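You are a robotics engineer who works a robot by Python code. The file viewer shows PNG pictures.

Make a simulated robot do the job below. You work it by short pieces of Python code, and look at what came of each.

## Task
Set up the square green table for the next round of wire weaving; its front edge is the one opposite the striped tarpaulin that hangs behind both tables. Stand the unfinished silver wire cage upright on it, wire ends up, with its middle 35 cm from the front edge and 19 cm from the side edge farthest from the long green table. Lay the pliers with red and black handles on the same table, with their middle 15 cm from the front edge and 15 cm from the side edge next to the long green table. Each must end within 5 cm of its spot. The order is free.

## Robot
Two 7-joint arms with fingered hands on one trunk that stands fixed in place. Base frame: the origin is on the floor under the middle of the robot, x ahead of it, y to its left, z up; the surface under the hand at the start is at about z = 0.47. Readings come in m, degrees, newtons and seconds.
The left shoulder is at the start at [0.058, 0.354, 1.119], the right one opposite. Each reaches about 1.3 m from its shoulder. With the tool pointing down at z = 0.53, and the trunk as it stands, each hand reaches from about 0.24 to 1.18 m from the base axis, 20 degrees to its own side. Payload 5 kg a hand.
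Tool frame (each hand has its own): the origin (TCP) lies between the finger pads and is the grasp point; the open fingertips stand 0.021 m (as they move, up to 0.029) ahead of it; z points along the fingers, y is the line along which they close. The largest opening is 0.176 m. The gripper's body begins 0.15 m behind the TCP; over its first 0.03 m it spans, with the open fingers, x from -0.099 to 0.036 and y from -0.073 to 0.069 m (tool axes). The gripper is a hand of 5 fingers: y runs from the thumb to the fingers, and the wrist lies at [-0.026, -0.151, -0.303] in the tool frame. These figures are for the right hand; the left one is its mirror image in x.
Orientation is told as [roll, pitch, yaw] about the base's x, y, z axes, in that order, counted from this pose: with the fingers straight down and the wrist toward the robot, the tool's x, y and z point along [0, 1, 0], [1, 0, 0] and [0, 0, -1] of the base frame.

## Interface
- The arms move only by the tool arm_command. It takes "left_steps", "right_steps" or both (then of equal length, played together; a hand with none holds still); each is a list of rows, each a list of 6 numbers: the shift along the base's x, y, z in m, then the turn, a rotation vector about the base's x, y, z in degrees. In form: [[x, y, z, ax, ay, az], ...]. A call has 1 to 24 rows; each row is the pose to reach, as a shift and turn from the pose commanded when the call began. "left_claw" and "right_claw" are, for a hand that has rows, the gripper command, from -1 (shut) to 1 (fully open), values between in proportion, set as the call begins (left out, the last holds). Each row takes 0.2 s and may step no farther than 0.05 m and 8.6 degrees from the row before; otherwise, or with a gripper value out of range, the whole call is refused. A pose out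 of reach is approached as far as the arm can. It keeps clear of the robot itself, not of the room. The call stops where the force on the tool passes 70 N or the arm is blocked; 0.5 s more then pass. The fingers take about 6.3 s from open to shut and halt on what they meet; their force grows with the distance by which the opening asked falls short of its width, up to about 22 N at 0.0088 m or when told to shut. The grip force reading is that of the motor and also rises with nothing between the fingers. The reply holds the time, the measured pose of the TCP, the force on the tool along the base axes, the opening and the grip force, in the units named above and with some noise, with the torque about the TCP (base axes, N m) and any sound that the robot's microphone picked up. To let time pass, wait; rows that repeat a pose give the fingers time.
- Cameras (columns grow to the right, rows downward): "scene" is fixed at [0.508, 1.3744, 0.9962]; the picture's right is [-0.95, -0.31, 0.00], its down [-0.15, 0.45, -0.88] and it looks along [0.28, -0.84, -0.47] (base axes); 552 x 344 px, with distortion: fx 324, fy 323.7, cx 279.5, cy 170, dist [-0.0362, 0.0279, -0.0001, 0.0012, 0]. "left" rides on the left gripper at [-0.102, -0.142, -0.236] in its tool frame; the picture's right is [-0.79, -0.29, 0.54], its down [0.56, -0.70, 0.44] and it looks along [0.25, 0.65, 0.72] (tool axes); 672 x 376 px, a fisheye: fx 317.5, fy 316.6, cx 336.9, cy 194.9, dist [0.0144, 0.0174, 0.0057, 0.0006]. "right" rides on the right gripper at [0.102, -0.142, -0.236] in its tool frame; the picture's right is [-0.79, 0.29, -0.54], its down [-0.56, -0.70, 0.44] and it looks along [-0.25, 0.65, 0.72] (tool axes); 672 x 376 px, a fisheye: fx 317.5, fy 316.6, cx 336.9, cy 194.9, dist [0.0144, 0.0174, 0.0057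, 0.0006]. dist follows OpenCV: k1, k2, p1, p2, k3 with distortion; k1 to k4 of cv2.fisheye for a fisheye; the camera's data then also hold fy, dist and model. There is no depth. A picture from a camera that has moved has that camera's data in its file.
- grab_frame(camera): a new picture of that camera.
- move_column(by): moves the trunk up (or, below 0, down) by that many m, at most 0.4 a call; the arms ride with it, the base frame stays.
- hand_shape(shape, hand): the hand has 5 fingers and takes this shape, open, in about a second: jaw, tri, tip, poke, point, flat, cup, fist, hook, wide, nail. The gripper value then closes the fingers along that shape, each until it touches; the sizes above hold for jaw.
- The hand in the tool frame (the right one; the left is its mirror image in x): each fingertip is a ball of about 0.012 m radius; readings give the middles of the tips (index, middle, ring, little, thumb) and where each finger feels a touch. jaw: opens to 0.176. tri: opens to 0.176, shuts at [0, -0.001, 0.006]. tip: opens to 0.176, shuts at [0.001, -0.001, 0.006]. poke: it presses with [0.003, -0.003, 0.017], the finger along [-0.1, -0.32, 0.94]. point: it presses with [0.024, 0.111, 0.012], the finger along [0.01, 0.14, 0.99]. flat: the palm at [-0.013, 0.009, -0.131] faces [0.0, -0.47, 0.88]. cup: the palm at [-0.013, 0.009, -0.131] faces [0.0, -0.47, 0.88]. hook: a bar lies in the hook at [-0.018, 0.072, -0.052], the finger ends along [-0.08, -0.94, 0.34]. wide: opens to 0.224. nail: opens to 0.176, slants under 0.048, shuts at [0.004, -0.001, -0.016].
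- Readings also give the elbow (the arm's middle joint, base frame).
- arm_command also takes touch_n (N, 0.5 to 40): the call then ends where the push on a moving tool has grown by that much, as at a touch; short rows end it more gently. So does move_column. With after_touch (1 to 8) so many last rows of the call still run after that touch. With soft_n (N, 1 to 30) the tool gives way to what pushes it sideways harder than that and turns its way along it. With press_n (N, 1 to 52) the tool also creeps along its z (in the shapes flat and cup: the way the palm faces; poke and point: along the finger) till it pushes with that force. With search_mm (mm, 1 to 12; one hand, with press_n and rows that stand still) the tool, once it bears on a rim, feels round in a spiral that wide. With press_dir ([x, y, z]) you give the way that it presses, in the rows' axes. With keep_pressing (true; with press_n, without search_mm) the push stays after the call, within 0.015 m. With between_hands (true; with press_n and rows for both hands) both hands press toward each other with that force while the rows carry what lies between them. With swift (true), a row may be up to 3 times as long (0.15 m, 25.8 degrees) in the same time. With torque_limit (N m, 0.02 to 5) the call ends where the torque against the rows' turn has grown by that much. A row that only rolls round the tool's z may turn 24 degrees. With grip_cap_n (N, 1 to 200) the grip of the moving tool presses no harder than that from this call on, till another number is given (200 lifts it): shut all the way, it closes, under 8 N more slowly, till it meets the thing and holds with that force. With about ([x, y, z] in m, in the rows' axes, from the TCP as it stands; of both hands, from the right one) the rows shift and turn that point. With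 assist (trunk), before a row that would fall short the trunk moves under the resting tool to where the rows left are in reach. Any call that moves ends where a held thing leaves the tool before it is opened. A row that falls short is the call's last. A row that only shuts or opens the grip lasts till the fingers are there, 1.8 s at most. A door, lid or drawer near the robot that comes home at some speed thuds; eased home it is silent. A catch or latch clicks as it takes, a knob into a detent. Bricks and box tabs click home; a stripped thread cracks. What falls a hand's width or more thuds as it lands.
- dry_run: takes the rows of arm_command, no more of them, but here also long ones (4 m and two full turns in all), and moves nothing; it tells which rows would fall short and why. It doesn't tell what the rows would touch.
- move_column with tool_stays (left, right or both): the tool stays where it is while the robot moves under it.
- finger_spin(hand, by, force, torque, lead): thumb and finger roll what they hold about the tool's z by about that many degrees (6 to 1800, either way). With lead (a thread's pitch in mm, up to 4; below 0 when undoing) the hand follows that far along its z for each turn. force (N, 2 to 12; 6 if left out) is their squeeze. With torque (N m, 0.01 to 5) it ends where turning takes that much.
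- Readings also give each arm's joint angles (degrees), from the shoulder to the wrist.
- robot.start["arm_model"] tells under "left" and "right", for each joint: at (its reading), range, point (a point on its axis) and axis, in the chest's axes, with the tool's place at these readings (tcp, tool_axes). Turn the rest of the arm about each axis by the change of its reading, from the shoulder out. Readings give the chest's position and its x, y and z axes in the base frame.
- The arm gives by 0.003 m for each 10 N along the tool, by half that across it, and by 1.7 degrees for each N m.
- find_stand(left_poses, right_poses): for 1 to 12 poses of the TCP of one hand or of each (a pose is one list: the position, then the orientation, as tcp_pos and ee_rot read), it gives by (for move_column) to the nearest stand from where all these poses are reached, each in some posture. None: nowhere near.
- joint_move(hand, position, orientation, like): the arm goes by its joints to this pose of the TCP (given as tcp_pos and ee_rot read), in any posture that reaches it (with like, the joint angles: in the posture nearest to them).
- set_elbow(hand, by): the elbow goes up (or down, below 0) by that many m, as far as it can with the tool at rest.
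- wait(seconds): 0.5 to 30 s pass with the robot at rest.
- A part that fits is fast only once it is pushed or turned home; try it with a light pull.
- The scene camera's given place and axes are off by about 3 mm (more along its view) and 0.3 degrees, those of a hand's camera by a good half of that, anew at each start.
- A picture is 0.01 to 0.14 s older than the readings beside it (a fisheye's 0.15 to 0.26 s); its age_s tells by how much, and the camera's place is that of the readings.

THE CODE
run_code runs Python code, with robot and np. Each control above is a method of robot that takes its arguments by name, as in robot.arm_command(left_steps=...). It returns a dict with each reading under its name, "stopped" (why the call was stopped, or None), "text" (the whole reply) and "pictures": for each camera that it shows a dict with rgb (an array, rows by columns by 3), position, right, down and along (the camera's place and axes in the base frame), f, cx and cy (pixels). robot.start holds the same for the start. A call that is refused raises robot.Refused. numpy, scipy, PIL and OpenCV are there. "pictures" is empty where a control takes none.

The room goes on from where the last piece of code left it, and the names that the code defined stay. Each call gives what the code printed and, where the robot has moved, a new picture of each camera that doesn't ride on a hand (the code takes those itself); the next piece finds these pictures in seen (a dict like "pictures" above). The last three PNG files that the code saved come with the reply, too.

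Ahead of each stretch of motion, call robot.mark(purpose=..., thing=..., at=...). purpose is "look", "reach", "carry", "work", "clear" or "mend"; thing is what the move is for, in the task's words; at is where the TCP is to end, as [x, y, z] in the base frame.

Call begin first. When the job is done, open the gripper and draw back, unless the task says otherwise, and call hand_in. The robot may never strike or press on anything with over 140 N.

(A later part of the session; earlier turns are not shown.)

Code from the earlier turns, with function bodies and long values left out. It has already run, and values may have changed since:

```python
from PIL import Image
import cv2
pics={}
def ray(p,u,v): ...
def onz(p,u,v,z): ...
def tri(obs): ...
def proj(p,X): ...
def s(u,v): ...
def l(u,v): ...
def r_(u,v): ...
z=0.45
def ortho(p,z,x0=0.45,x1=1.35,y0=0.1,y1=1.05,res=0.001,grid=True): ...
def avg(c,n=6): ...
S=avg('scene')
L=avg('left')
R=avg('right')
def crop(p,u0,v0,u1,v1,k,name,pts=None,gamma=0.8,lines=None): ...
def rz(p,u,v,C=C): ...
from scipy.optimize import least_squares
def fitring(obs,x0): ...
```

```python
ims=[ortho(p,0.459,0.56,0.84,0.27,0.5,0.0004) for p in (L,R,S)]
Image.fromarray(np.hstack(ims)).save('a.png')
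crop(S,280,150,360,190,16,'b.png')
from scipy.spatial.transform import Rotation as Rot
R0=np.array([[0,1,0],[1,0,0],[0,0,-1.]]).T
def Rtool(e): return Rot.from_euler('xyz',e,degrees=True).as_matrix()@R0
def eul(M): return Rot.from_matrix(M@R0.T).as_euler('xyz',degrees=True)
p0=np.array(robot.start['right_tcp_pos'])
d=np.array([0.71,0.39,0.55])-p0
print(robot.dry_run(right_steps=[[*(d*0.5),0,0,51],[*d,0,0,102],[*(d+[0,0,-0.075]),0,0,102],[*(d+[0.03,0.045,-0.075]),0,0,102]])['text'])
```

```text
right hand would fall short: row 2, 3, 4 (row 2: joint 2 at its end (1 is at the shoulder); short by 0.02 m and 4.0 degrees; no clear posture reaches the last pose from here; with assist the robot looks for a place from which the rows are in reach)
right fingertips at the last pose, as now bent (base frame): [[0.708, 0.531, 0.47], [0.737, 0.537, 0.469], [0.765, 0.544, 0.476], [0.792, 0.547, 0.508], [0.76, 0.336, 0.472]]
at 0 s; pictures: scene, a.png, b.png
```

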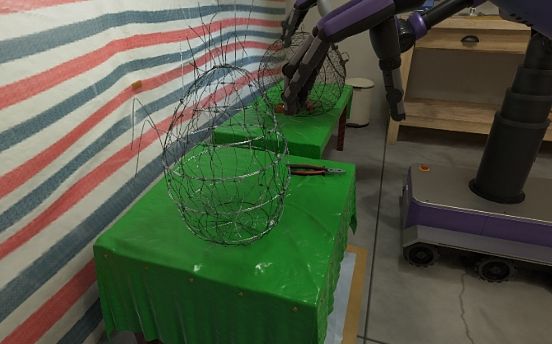

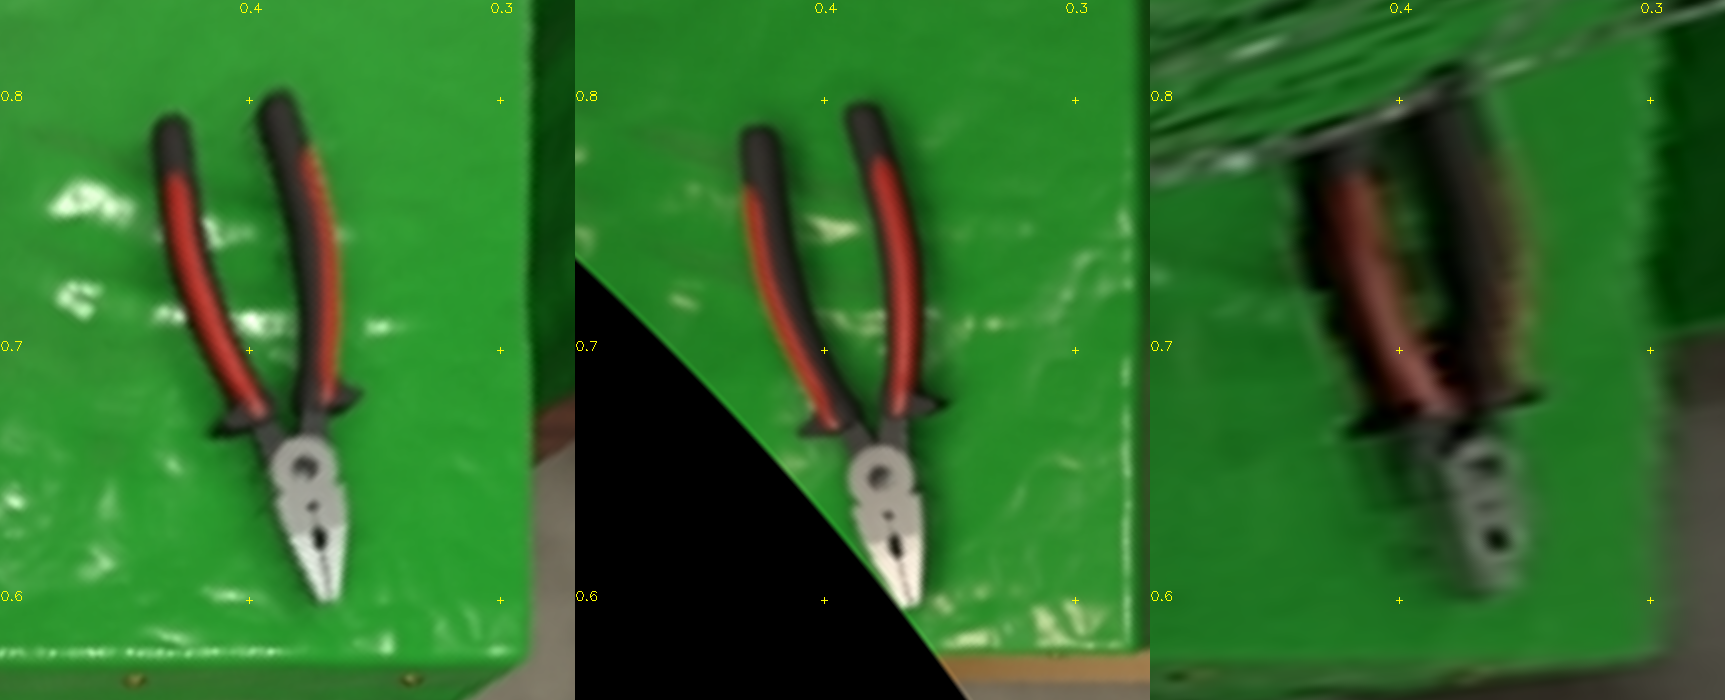

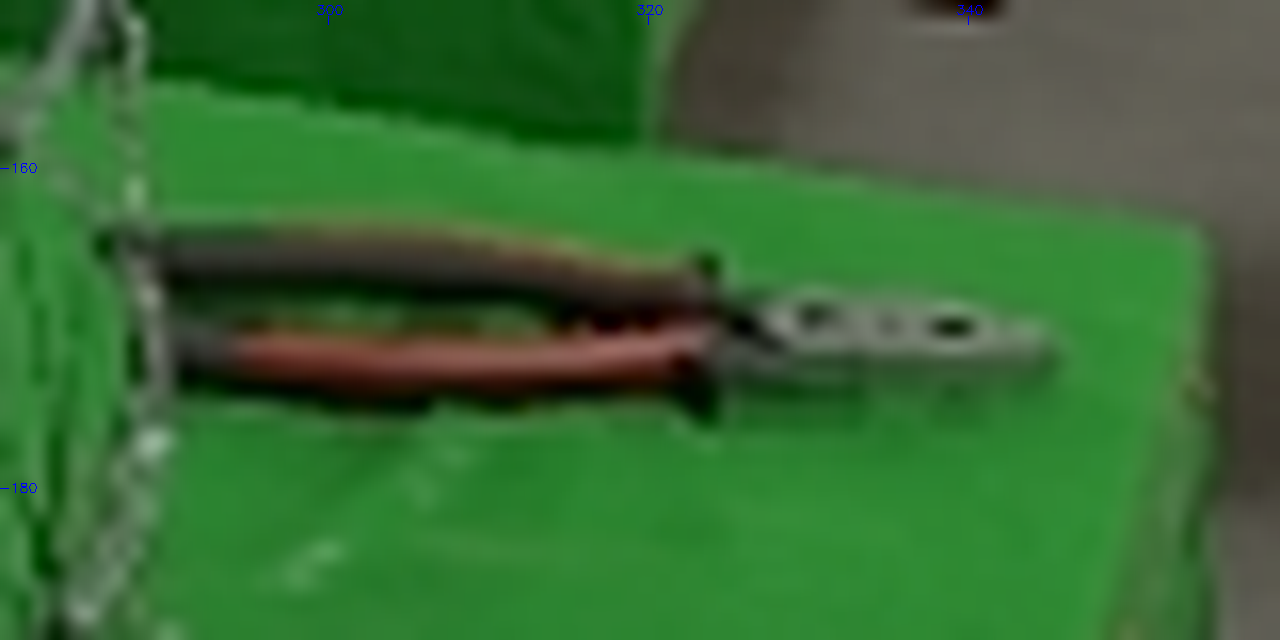

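```python
Se=dict(A=(198,2),B=(188.5,26),C=(186,36),D=(189,62),E=(220,22),I=(249,59),J=(179.5,37),K=(181,9),M=(131,150),N=(135,180),O=(290,194),P=(279,185),Q=(255,163))
Le=dict(a=(174,14),b=(157,45),c=(202,56),d=(214,55),e=(222,94),f=(158,104),g=(175,78),h=(334,19),k=(375,65),m=(318,40),n=(458,204))
for a,q in Le.items():
    for b,w in Se.items():
        X,e=tri([(L,*q),(S,*w)])
        if e[0]<0.006: print(a,b,X,e[0])
for a in 'abfg':
    o,d=ray(L,*Le[a]);print(a,[ (np.round(o+d*t,3).tolist(),proj(S,o+d*t)[0].round().tolist()) for t in (0.33,0.37,0.41,0.45)])
print('tarp',tri([(S,136.5,84.5),(L,136.5,84.5)]))
for nm,pt in [('bent apex',[(S,233,32),(L,263,22)]),('knot1',[(S,250,85),(L,291,99)]),('knot2',[(S,256,103),(L,331,82)])]: print(nm,tri(pt))
crop(S,160,55,295,160,12,'a.png',gamma=1.0)
crop(L,235,50,385,170,10,'b.png',gamma=1.0)
```

```text
c B [0.8943 0.7761 0.9442] 0.0024
c C [0.9026 0.7791 0.934 ] 0.0059
c E [0.8349 0.7574 0.9537] 0.0003
c J [0.9153 0.783  0.9318] 0.0055
d C [0.909  0.7674 0.9267] 0.0002
d E [0.8391 0.7473 0.9479] 0.005
d J [0.922  0.7712 0.9242] 0.0008
e D [0.8881 0.7989 0.8803] 0.0019
f B [0.8445 0.8538 0.9524] 0.0006
f E [0.7976 0.8283 0.9599] 0.0016
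g B [0.8682 0.8178 0.9517] 0.0018
g E [0.8156 0.7952 0.9598] 0.0038
m I [0.8297 0.6369 0.8667] 0.0016
n O [0.7329 0.6074 0.4891] 0.0034
a [([0.758, 0.72, 1.02], [263.0, -17.0]), ([0.796, 0.73, 1.018], [242.0, -16.0]), ([0.835, 0.741, 1.016], [221.0, -15.0]), ([0.873, 0.751, 1.015], [201.0, -13.0])]
b [([0.747, 0.75, 1.013], [263.0, -13.0]), ([0.785, 0.765, 1.01], [240.0, -11.0]), ([0.822, 0.779, 1.007], [218.0, -10.0]), ([0.859, 0.793, 1.005], [196.0, -8.0])]
f [([0.725, 0.788, 0.977], [267.0, 10.0]), ([0.759, 0.807, 0.97], [245.0, 15.0]), ([0.794, 0.826, 0.962], [222.0, 19.0]), ([0.828, 0.845, 0.955], [199.0, 24.0])]
g [([0.738, 0.762, 0.979], [265.0, 8.0]), ([0.774, 0.777, 0.972], [244.0, 12.0]), ([0.811, 0.793, 0.965], [222.0, 17.0]), ([0.847, 0.808, 0.958], [201.0, 21.0])]
tarp (array([0.9328, 0.9099, 0.9223]), [0.0615, 0.0615])
bent apex (array([0.8484, 0.6751, 0.9284]), [0.0005, 0.0005])
knot1 (array([0.8004, 0.7122, 0.8305]), [0.0084, 0.0084])
knot2 (array([0.8159, 0.6611, 0.787 ]), [0.023, 0.023])
at 0 s; pictures: a.png, b.png
```

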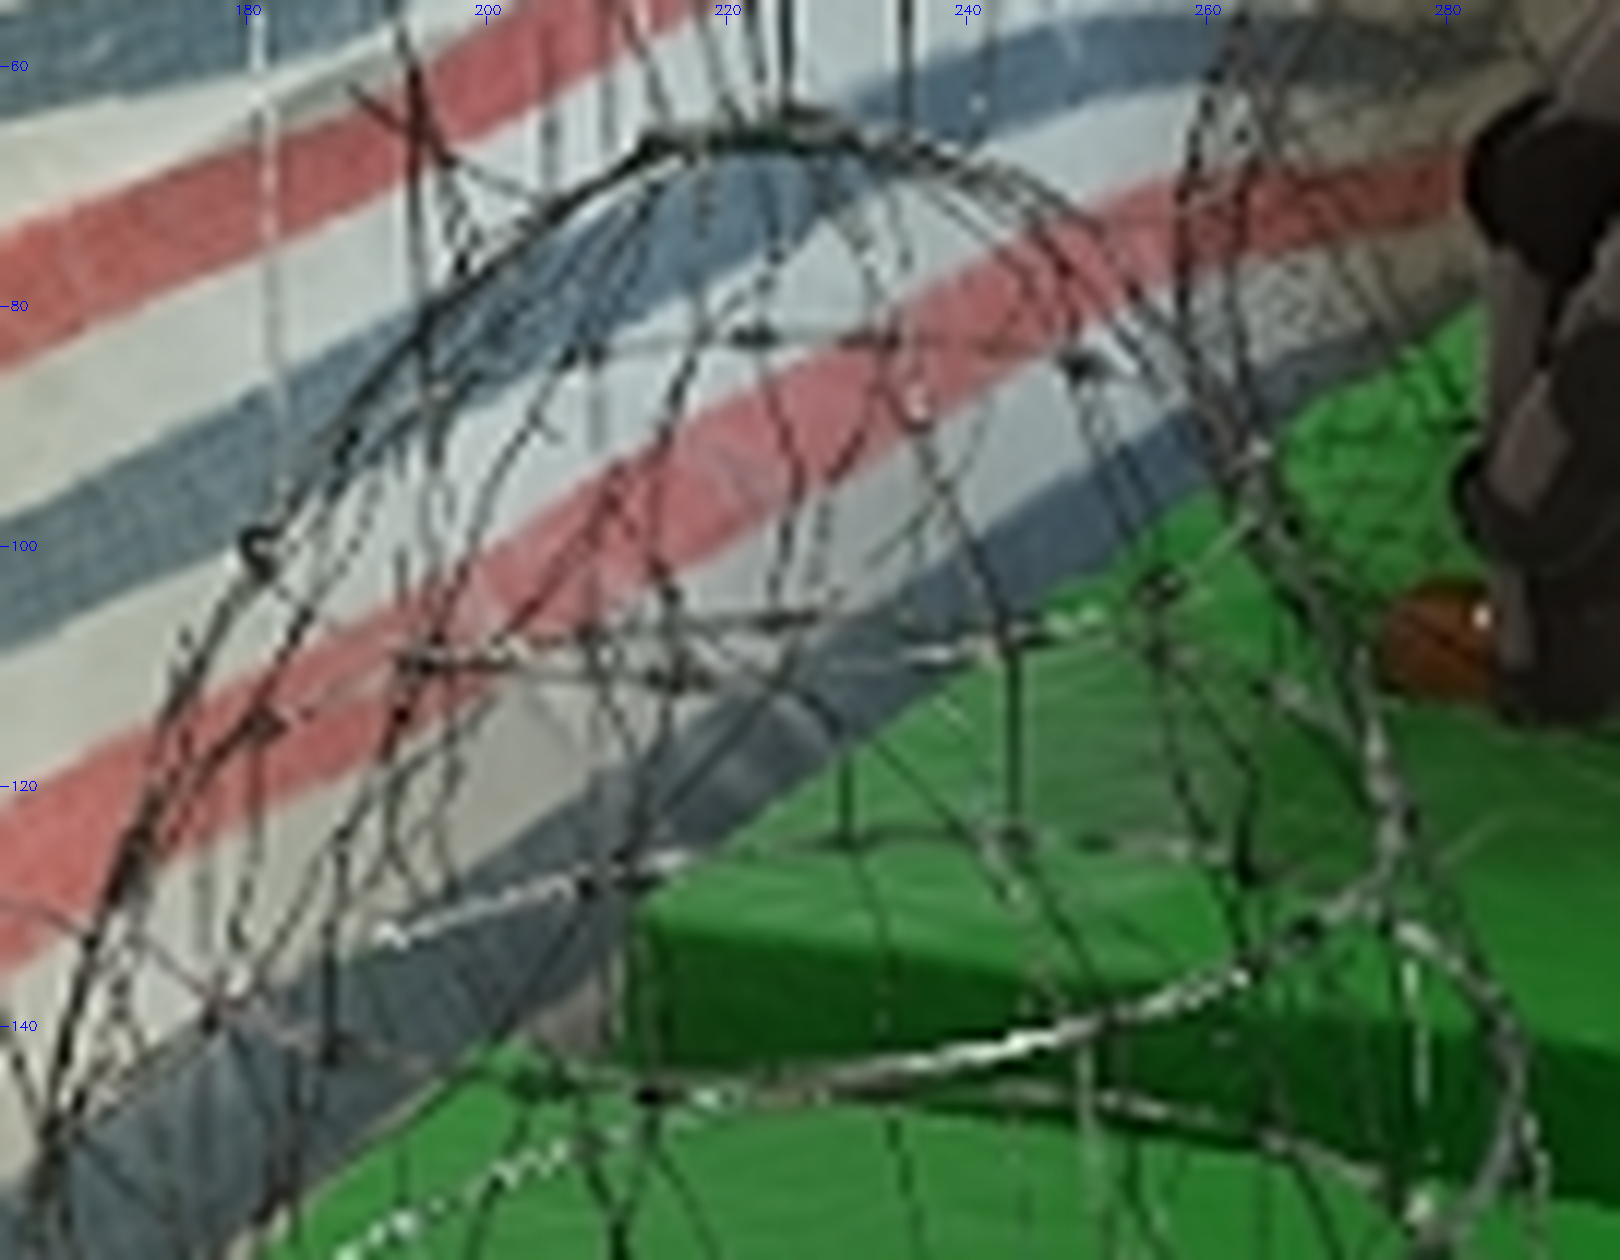

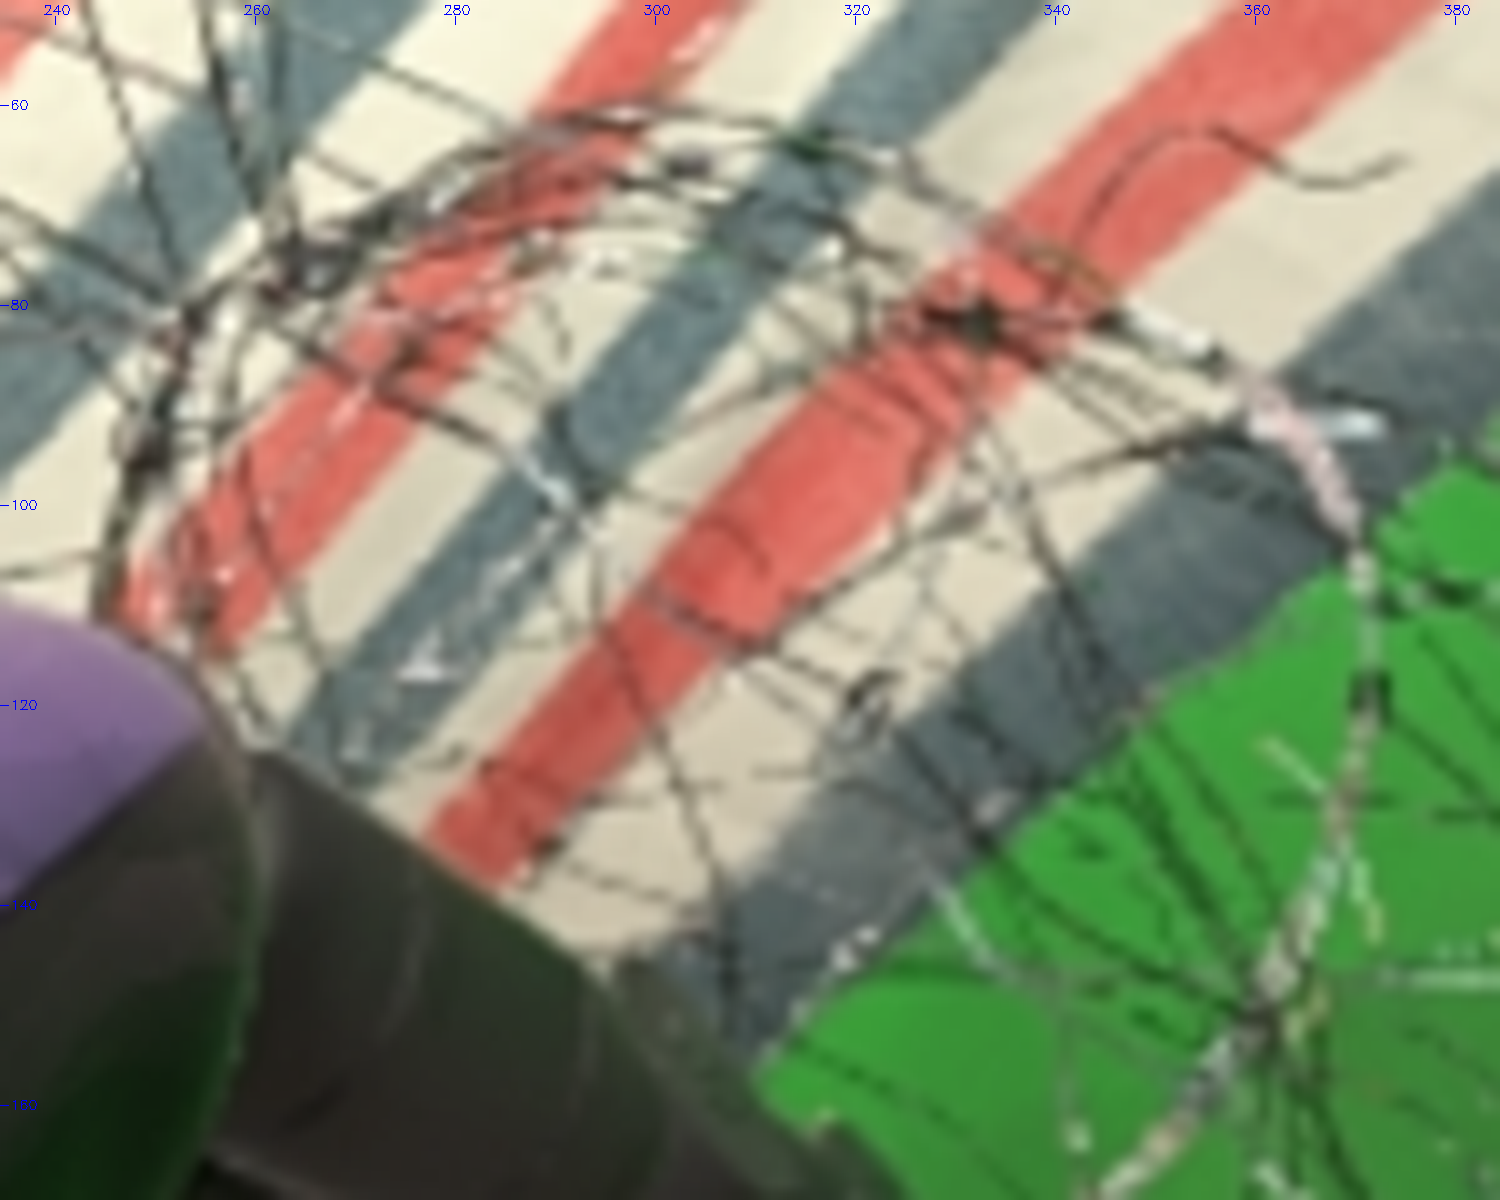

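```python
U=fitring([(S,*q) for q in [(177,138),(187,142),(204,144),(225,145),(243,142),(262,136),(275,128),(274,117),(266,112),(225,106),(200,109),(181,114)]]+[(L,*q) for q in [(346,81),(362,90),(371,107),(371,125),(361,152),(345,168),(331,190)]],[0.85,0.74,0.74,0.12,0,0]);print(U)
T=fitring([(S,*q) for q in [(181,101),(194,110),(215,111),(238,109),(249,106),(256,103),(264,96),(250,85),(232,82.5),(222,82.5),(208,84),(196,88)]]+[(L,*q) for q in [(331,82),(326,100),(321,120),(303,66)]],[0.85,0.74,0.80,0.09,0,0]);print(T)
def ringpts(x,n=40):
    a=np.linspace(0,2*np.pi,n,endpoint=False);dx=x[3]*np.cos(a);dy=x[3]*np.sin(a)
    return np.stack([x[0]+dx,x[1]+dy,x[2]-x[4]*dx-x[5]*dy],1)
P=np.vstack([ringpts(U[0]),ringpts(T[0])])
crop(L,235,50,385,170,8,'b.png',pts=P,gamma=1.0)
def wall(p,x,y0=0.2,y1=1.15,z0=0.45,z1=1.1,res=0.002):
    Z,Y=np.meshgrid(np.arange(z1,z0,-res),np.arange(y1,y0,-res),indexing='ij')
    uv=proj(p,np.stack([np.full(Z.size,x),Y.ravel(),Z.ravel()],1)).reshape(*Z.shape,2).astype(np.float32)
    return cv2.remap(p['rgb'],uv[...,0],uv[...,1],cv2.INTER_CUBIC)
Image.fromarray(np.vstack([np.hstack([wall(p,x) for p in (S,L,R)]) for x in (1.12,1.17,1.22)])).save('a.png')
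```

```text
(array([ 0.8486,  0.7532,  0.7435,  0.1228, -0.0158, -0.0001]), np.float64(0.00609402572463584))
(array([ 0.8493,  0.7448,  0.8038,  0.0901, -0.0196,  0.0827]), np.float64(0.004358002585133192))
at 0 s; pictures: b.png, a.png
```

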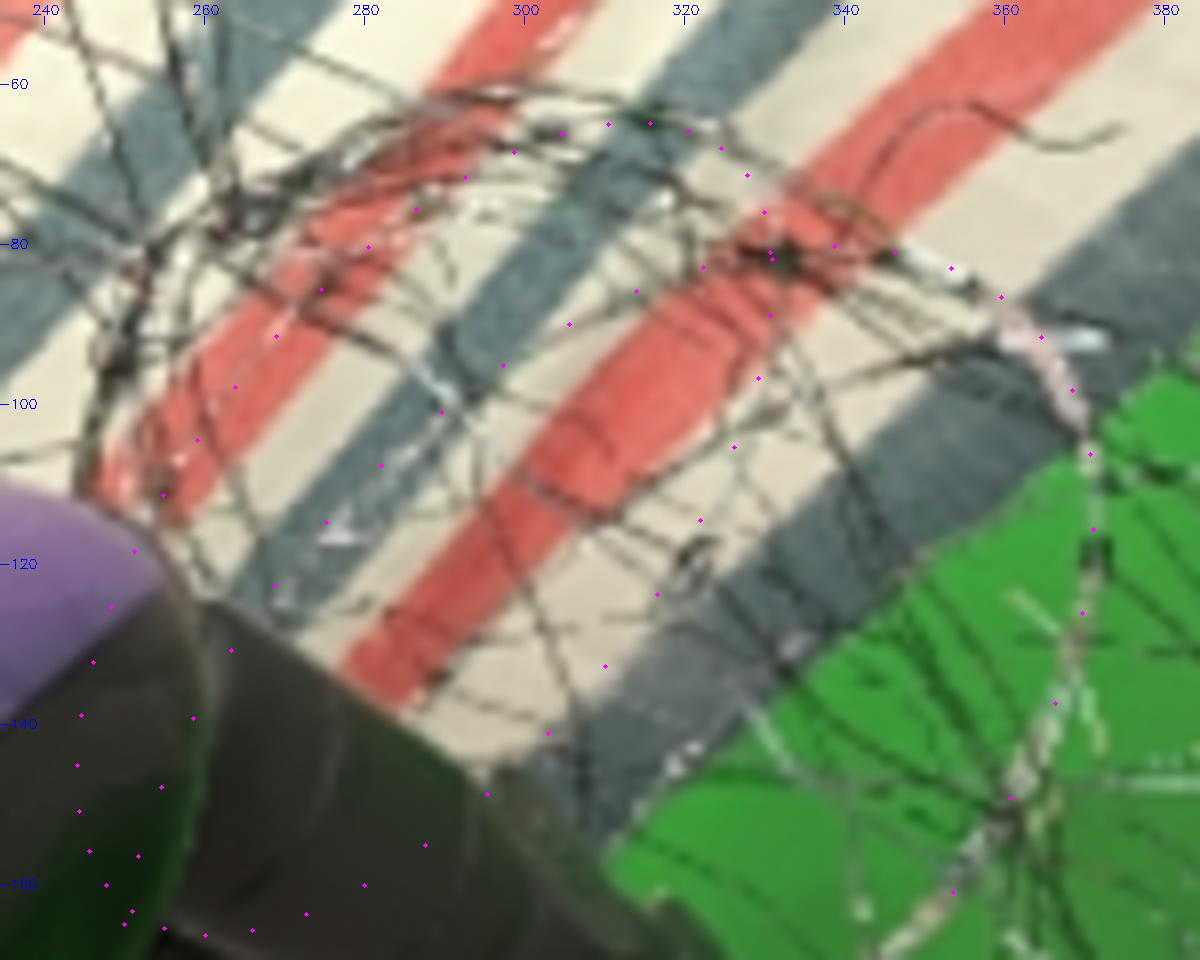

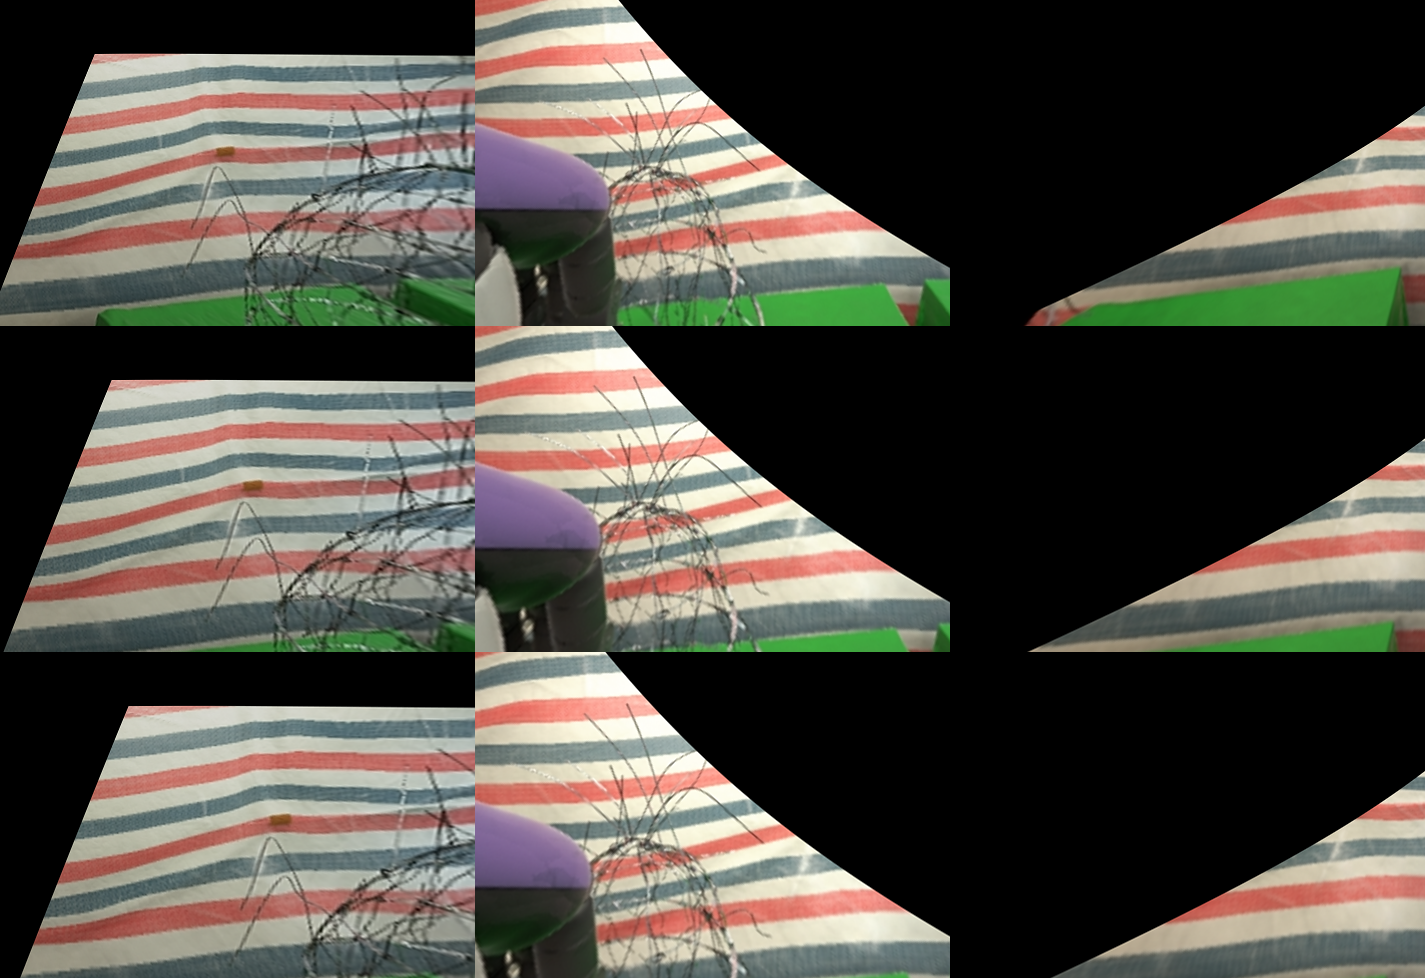

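```python
def Rside(pitch,az=0):
    a=np.radians(pitch);zt=np.array([np.cos(a),0,-np.sin(a)]);yt=np.array([0,1.,0]);M=np.stack([np.cross(yt,zt),yt,zt],1)
    return Rot.from_euler('z',az,degrees=True).as_matrix()@M
cur={'p':np.array(robot.start['left_tcp_pos']),'R':Rtool(robot.start['left_ee_rot'])}
def rows_for(poses): return [[*map(float,p-cur['p']),*map(float,Rot.from_matrix(M@cur['R'].T).as_rotvec(degrees=True))] for p,M in poses]
def slerp(A,B,t): return Rot.from_rotvec(Rot.from_matrix(B@A.T).as_rotvec()*t).as_matrix()@A
def ease(t): return t*t*(3-2*t)
prof=np.array([(0.45,0.10),(0.49,0.125),(0.6,0.152),(0.677,0.147),(0.7435,0.123),(0.78,0.104),(0.804,0.091),(0.84,0.063),(0.862,0.035),(0.872,0.0)])
zz=np.linspace(0.45,0.872,200);rr=np.interp(zz,prof[:,0],prof[:,1])
def cdist(X,C):
    r=np.hypot(X[:,0]-C[0],X[:,1]-C[1]);d=np.hypot(r[:,None]-rr,X[:,2:3]-zz).min(1)
    return np.where((r<np.interp(X[:,2],zz,rr,right=0)),-d,d)
hp=np.array([[-0.011,0.124,-0.01],[0.019,0.124,-0.009],[0.048,0.125,-0.016],[0.075,0.12,-0.046],[0,-0.126,-0.012],[0,0.135,-0.06],[0.08,0.12,-0.08],[-0.02,0.09,-0.11],[0.08,0.08,-0.12],[0,-0.09,-0.08],[0.013,0.009,-0.143],[0.09,0.0,-0.15]])
C=np.array([0.849,0.745])
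for pitch,az in [(35,0),(35,-15),(45,0),(25,0)]:
    Rg=Rside(pitch,az);pg=np.array([*C,0.783])+Rg[:,2]*0.008;pp=pg-0.15*Rg[:,2]
    n=20;poses=[(cur['p']+(pp-cur['p'])*ease((i/n)**1.3),slerp(cur['R'],Rg,ease(i/n))) for i in range(1,n+1)]
    print(pitch,az,eul(Rg),pp,pg,'clear',min((cdist(p+hp@M.T,C)-0.012).min() for p,M in poses),'at grasp',cdist(pg+hp@Rg.T,C)-0.012)
    print(robot.dry_run(left_steps=rows_for(poses+[(pg,Rg),(pg+[0.08,0,0.02],Rg)]))['text'])
```

```text
35 0 [-55.   0.  90.] [0.7327 0.745  0.8644] [0.8556 0.745  0.7784] clear 0.03880099612491235 at grasp [ 0.012   0.0007 -0.004   0.005   0.01    0.0367  0.0275  0.0403  0.0378
  0.0136  0.0377  0.0497]
every row is in reach
left fingertips at the last pose, as now bent (base frame): [[0.946, 0.845, 0.805], [0.93, 0.845, 0.78], [0.907, 0.846, 0.76], [0.865, 0.843, 0.756], [0.938, 0.644, 0.797]]
35 -15 [-55.   0.  75.] [0.7366 0.7751 0.8644] [0.8553 0.7433 0.7784] clear 0.038220578508969205 at grasp [ 0.012   0.0007 -0.004   0.005   0.01    0.0367  0.0275  0.0403  0.0378
  0.0136  0.0377  0.0497]
every row is in reach
left fingertips at the last pose, as now bent (base frame): [[0.971, 0.837, 0.805], [0.955, 0.841, 0.78], [0.934, 0.848, 0.76], [0.893, 0.856, 0.756], [0.911, 0.645, 0.797]]
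45 0 [-45.   0.  90.] [0.7486 0.745  0.8834] [0.8547 0.745  0.7773] clear 0.03834428161992208 at grasp [0.0115 0.002  0.0004 0.0129 0.0103 0.0385 0.0374 0.0408 0.0474 0.0162
 0.0392 0.0597]
every row is in reach
left fingertips at the last pose, as now bent (base frame): [[0.946, 0.845, 0.801], [0.925, 0.845, 0.78], [0.9, 0.846, 0.764], [0.858, 0.843, 0.768], [0.937, 0.644, 0.795]]
25 0 [-65.   0.  90.] [0.7203 0.745  0.843 ] [0.8563 0.745  0.7796] clear 0.03884906527993684 at grasp [ 0.0122 -0.0003 -0.0074 -0.003   0.0097  0.0342  0.0178  0.0381  0.0251
  0.0102  0.0324  0.0353]
every row is in reach
left fingertips at the last pose, as now bent (base frame): [[0.946, 0.845, 0.808], [0.934, 0.845, 0.78], [0.915, 0.846, 0.757], [0.875, 0.843, 0.746], [0.939, 0.644, 0.799]]
at 0 s; pictures: scene
```

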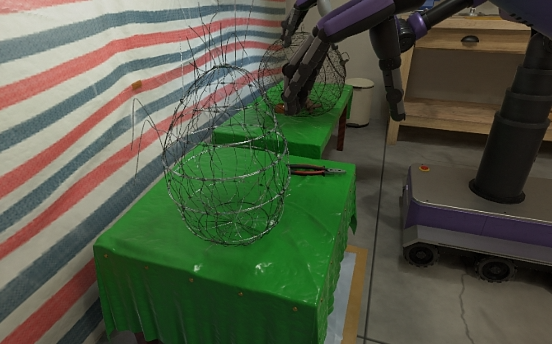

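```python
def brief(r):
    t=r['text'];print('\n'.join(x for x in t.split('\n') if not x.startswith(('right','chest','trunk'))))
def go(poses,**kw):
    r=robot.arm_command(left_steps=rows_for(poses),**kw)
    if r['stopped']: cur['p']=np.array(r['left_tcp_pos']);cur['R']=Rtool(r['left_ee_rot'])
    else: cur['p'],cur['R']=np.array(poses[-1][0]),poses[-1][1]
    brief(r);return r
Rg=Rot.from_euler('z',-8,degrees=True).as_matrix()@Rot.from_euler('x',3,degrees=True).as_matrix()@Rside(42)
pg=np.array([0.849,0.747,0.784])+Rg[:,2]*0.010;pp=pg-0.14*Rg[:,2]
robot.mark(purpose='reach',thing='unfinished silver wire cage',at=pg.tolist())
r=robot.hand_shape(shape='wide',hand='left');brief(r)
n=20;poses=[(cur['p']+(pp-cur['p'])*ease((i/n)**1.3),slerp(cur['R'],Rg,ease(i/n))) for i in range(1,n+1)]
r=go(poses)
L1=avg('left',4);S1=avg('scene',4)
crop(L1,0,0,672,376,2,'a.png',gamma=1);crop(S1,110,0,400,260,5,'b.png',gamma=0.9)
```

```text
t: 0.9
left_tcp_pos: [0.5804, 0.7379, 0.8002]
left_ee_rot: [0.0, 0.0, 0.1]
left_contact_force: [-0.4, 0.7, -0.5]
left_moment: [-0.02, 0.0, 0.0]
left_width: 0.2232
left_grip_force: 0.0
left_shape: wide
left_fingertips: [[-0.0109, 0.1239, -0.0111], [0.0187, 0.1237, -0.0096], [0.0483, 0.1224, -0.0148], [0.0753, 0.1195, -0.0466], [0.0005, -0.1252, -0.01]]
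left_joint angles: [-6.8, 57.5, 40.2, 120.4, 64.7, -85.2, 7.4]
left_elbow: [0.0209, 0.7862, 0.8711]
t: 6.0
left_tcp_pos: [0.7518, 0.7572, 0.8734]
left_ee_rot: [-47.8, -3.1, 82.0]
left_contact_force: [0.3, 0.7, 0.0]
left_moment: [-0.02, -0.03, 0.01]
left_width: 0.2238
left_grip_force: 0.1
left_shape: wide
left_fingertips: [[-0.0109, 0.1239, -0.0111], [0.0192, 0.1245, -0.0111], [0.0477, 0.1253, -0.017], [0.0754, 0.1192, -0.0477], [0.0001, -0.1256, -0.0117]]
left_joint angles: [19.2, 30.3, 23.0, 125.7, 4.5, -89.0, 82.9]
left_elbow: [0.168, 0.6181, 0.7082]
left joints allow a turn about the tool's z of: [100.0, -210.0]
at 6 s; pictures: scene, a.png, b.png
```

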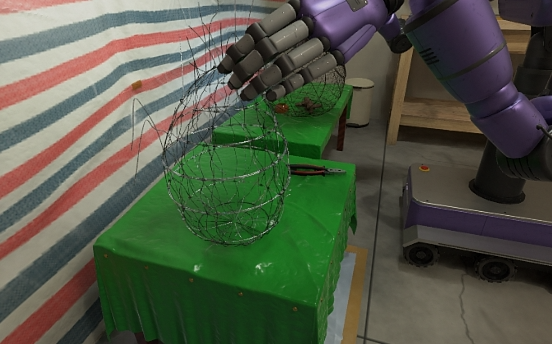

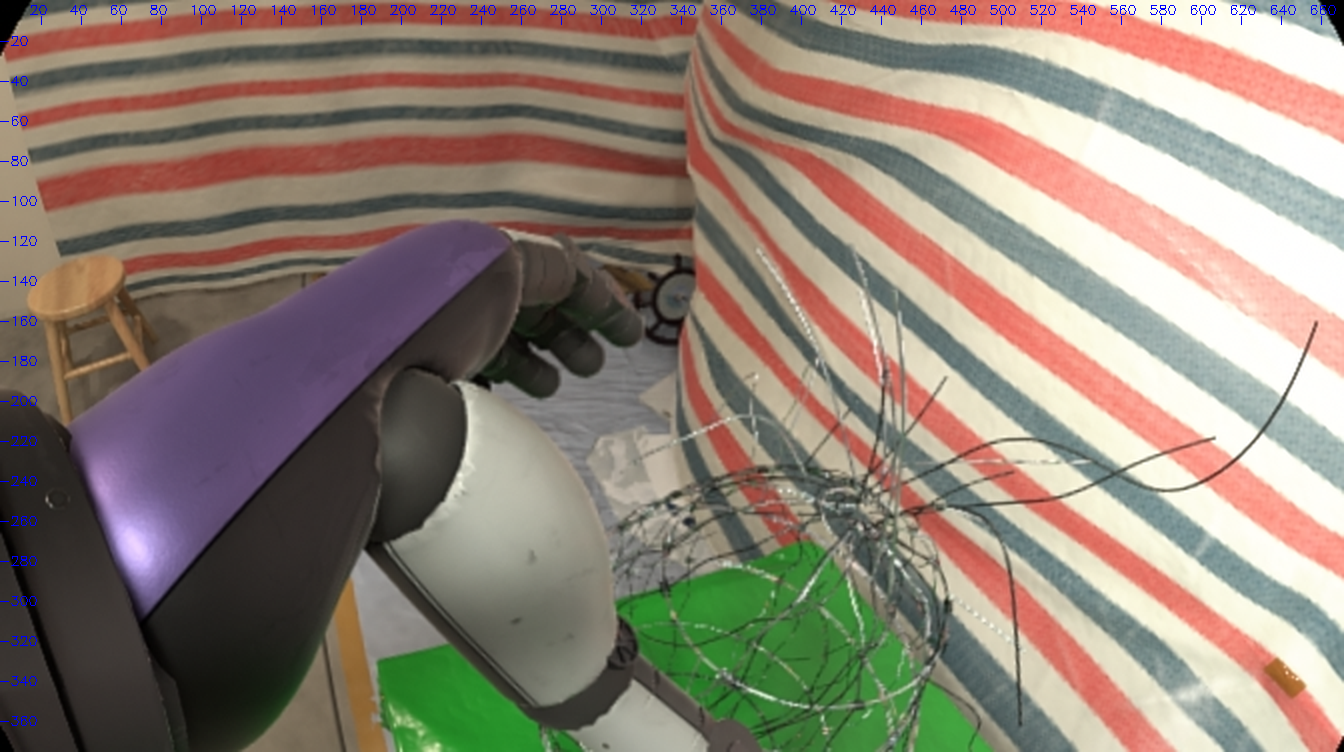

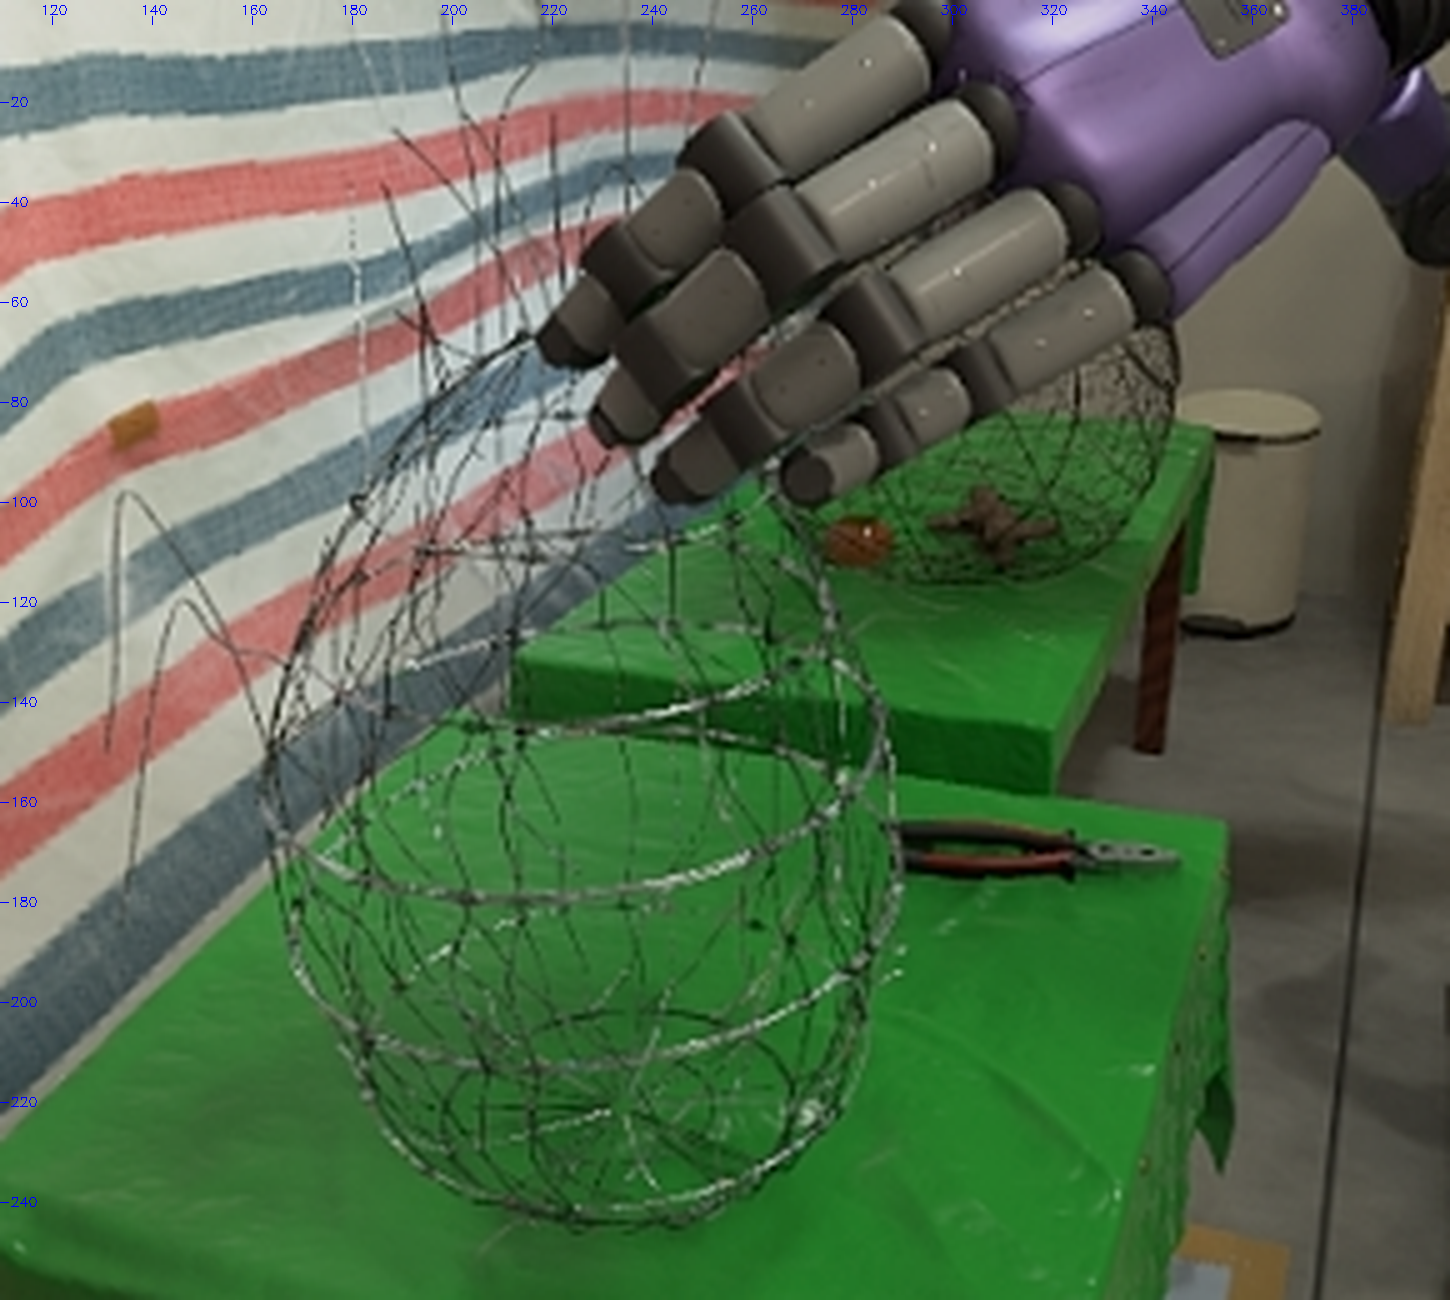

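```python
print(r['chest position'],r['right_tcp_pos'],L1['position'])
print('tape',tri([(S,136.5,84.5),(L1,642,338)]))
print('FL corner',tri([s(947,915),(L1,189,330)]),onz(L1,189,330,0.45))
crop(L1,290,170,540,376,6,'a.png',pts=P,gamma=1)
def curve3(pa,pts,pb,poly):
    poly=np.array(poly,float);dense=np.vstack([np.linspace(poly[i],poly[i+1],20) for i in range(len(poly)-1)])
    for q in pts:
        best=min((tri([(pa,*q),(pb,*w)]) for w in dense),key=lambda a:a[1][0]);print('  ',q,best[0],best[1][0],proj(S,best[0])[0].round())
print('w1');curve3(L,[(237,22),(240,42),(248,66),(242,2)],L1,[(440,245),(470,227),(500,218),(530,222),(560,238),(585,245),(615,232),(640,205),(657,160)])
print('w2');curve3(L,[(256,0),(262,25),(262,55)],L1,[(450,255),(480,252),(530,248),(560,235),(607,218)])
for q in [(657,160),(607,218)]:
    o,d=ray(L1,*q);print(q,[(np.round(o+d*t,3).tolist(),proj(S,o+d*t)[0].round().tolist(),proj(L,o+d*t)[0].round().tolist()) for t in (0.12,0.15,0.18,0.21)])
for a in 'abfg':
    for q in [(378,124),(424,122),(447,142),(472,188),(377,186)]:
        X,e=tri([(L,*Le[a]),(L1,*q)])
        if e[0]<0.004: print(a,q,X,e,proj(S,X)[0])
print('cam at grasp',pg+Rg@[-0.102,-0.142,-0.236],'palm',pg+Rg@[0.013,0.009,-0.131],pg+Rg@[-0.04,0.009,-0.131],pg+Rg@[-0.04,0.06,-0.1])
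```

```text
[0.0543, 0.0004, 1.1206] [0.8272, 0.0229, 0.827] [0.6242 0.618  1.0961]
tape (array([1.3765, 0.4156, 0.7133]), [0.0019, 0.0019])
FL corner (array([0.5761, 0.9322, 0.451 ]), [0.0027, 0.0027]) [0.5734 0.9322 0.45  ]
w1
   (237, 22) [0.8738 0.7028 0.9466] 0.0002 [216.  23.]
   (240, 42) [0.7883 0.7022 0.9449] 0.0 [253.  25.]
   (248, 66) [0.8447 0.7292 0.8979] 0.0 [224.  50.]
   (242, 2) [0.8776 0.6796 0.9616] 0.0003 [219.  15.]
w2
   (256, 0) [0.8835 0.6653 0.95  ] 0.0 [220.  21.]
   (262, 25) [0.9078 0.6853 0.9108] 0.0 [208.  40.]
   (262, 55) [0.8874 0.7133 0.8817] 0.0001 [211.  56.]
(657, 160) [([0.743, 0.625, 1.082], [286.0, -51.0], [201.0, -111.0]), ([0.773, 0.627, 1.079], [272.0, -48.0], [205.0, -102.0]), ([0.803, 0.629, 1.075], [258.0, -46.0], [208.0, -95.0]), ([0.832, 0.631, 1.072], [245.0, -43.0], [211.0, -89.0])]
(607, 218) [([0.738, 0.626, 1.058], [288.0, -37.0], [220.0, -89.0]), ([0.766, 0.628, 1.048], [275.0, -31.0], [226.0, -78.0]), ([0.794, 0.63, 1.039], [262.0, -25.0], [232.0, -68.0]), ([0.823, 0.632, 1.029], [249.0, -20.0], [236.0, -60.0])]
a (447, 142) [0.7654 0.7222 1.0202] [0.0004, 0.0004] [258.887 -17.09 ]
b (378, 124) [0.7324 0.7464 1.016 ] [0.0025, 0.0025] [271.0543 -15.1999]
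b (424, 122) [0.7865 0.765  1.0096] [0.0006, 0.0006] [239.4754 -11.0669]
f (378, 124) [0.8065 0.8352 0.962 ] [0.0031, 0.0031] [213.1544  19.8458]
f (424, 122) [0.936  0.9017 0.9308] [0.0027, 0.0027] [128.1297  41.2874]
g (447, 142) [0.9133 0.8347 0.943 ] [0.0031, 0.0031] [162.4694  30.3601]
cam at grasp [0.7289 0.6087 1.0033] palm [0.7521 0.7659 0.8557] [0.7869 0.759  0.895 ] [0.817  0.8073 0.877 ]
at 6 s; pictures: a.png
```

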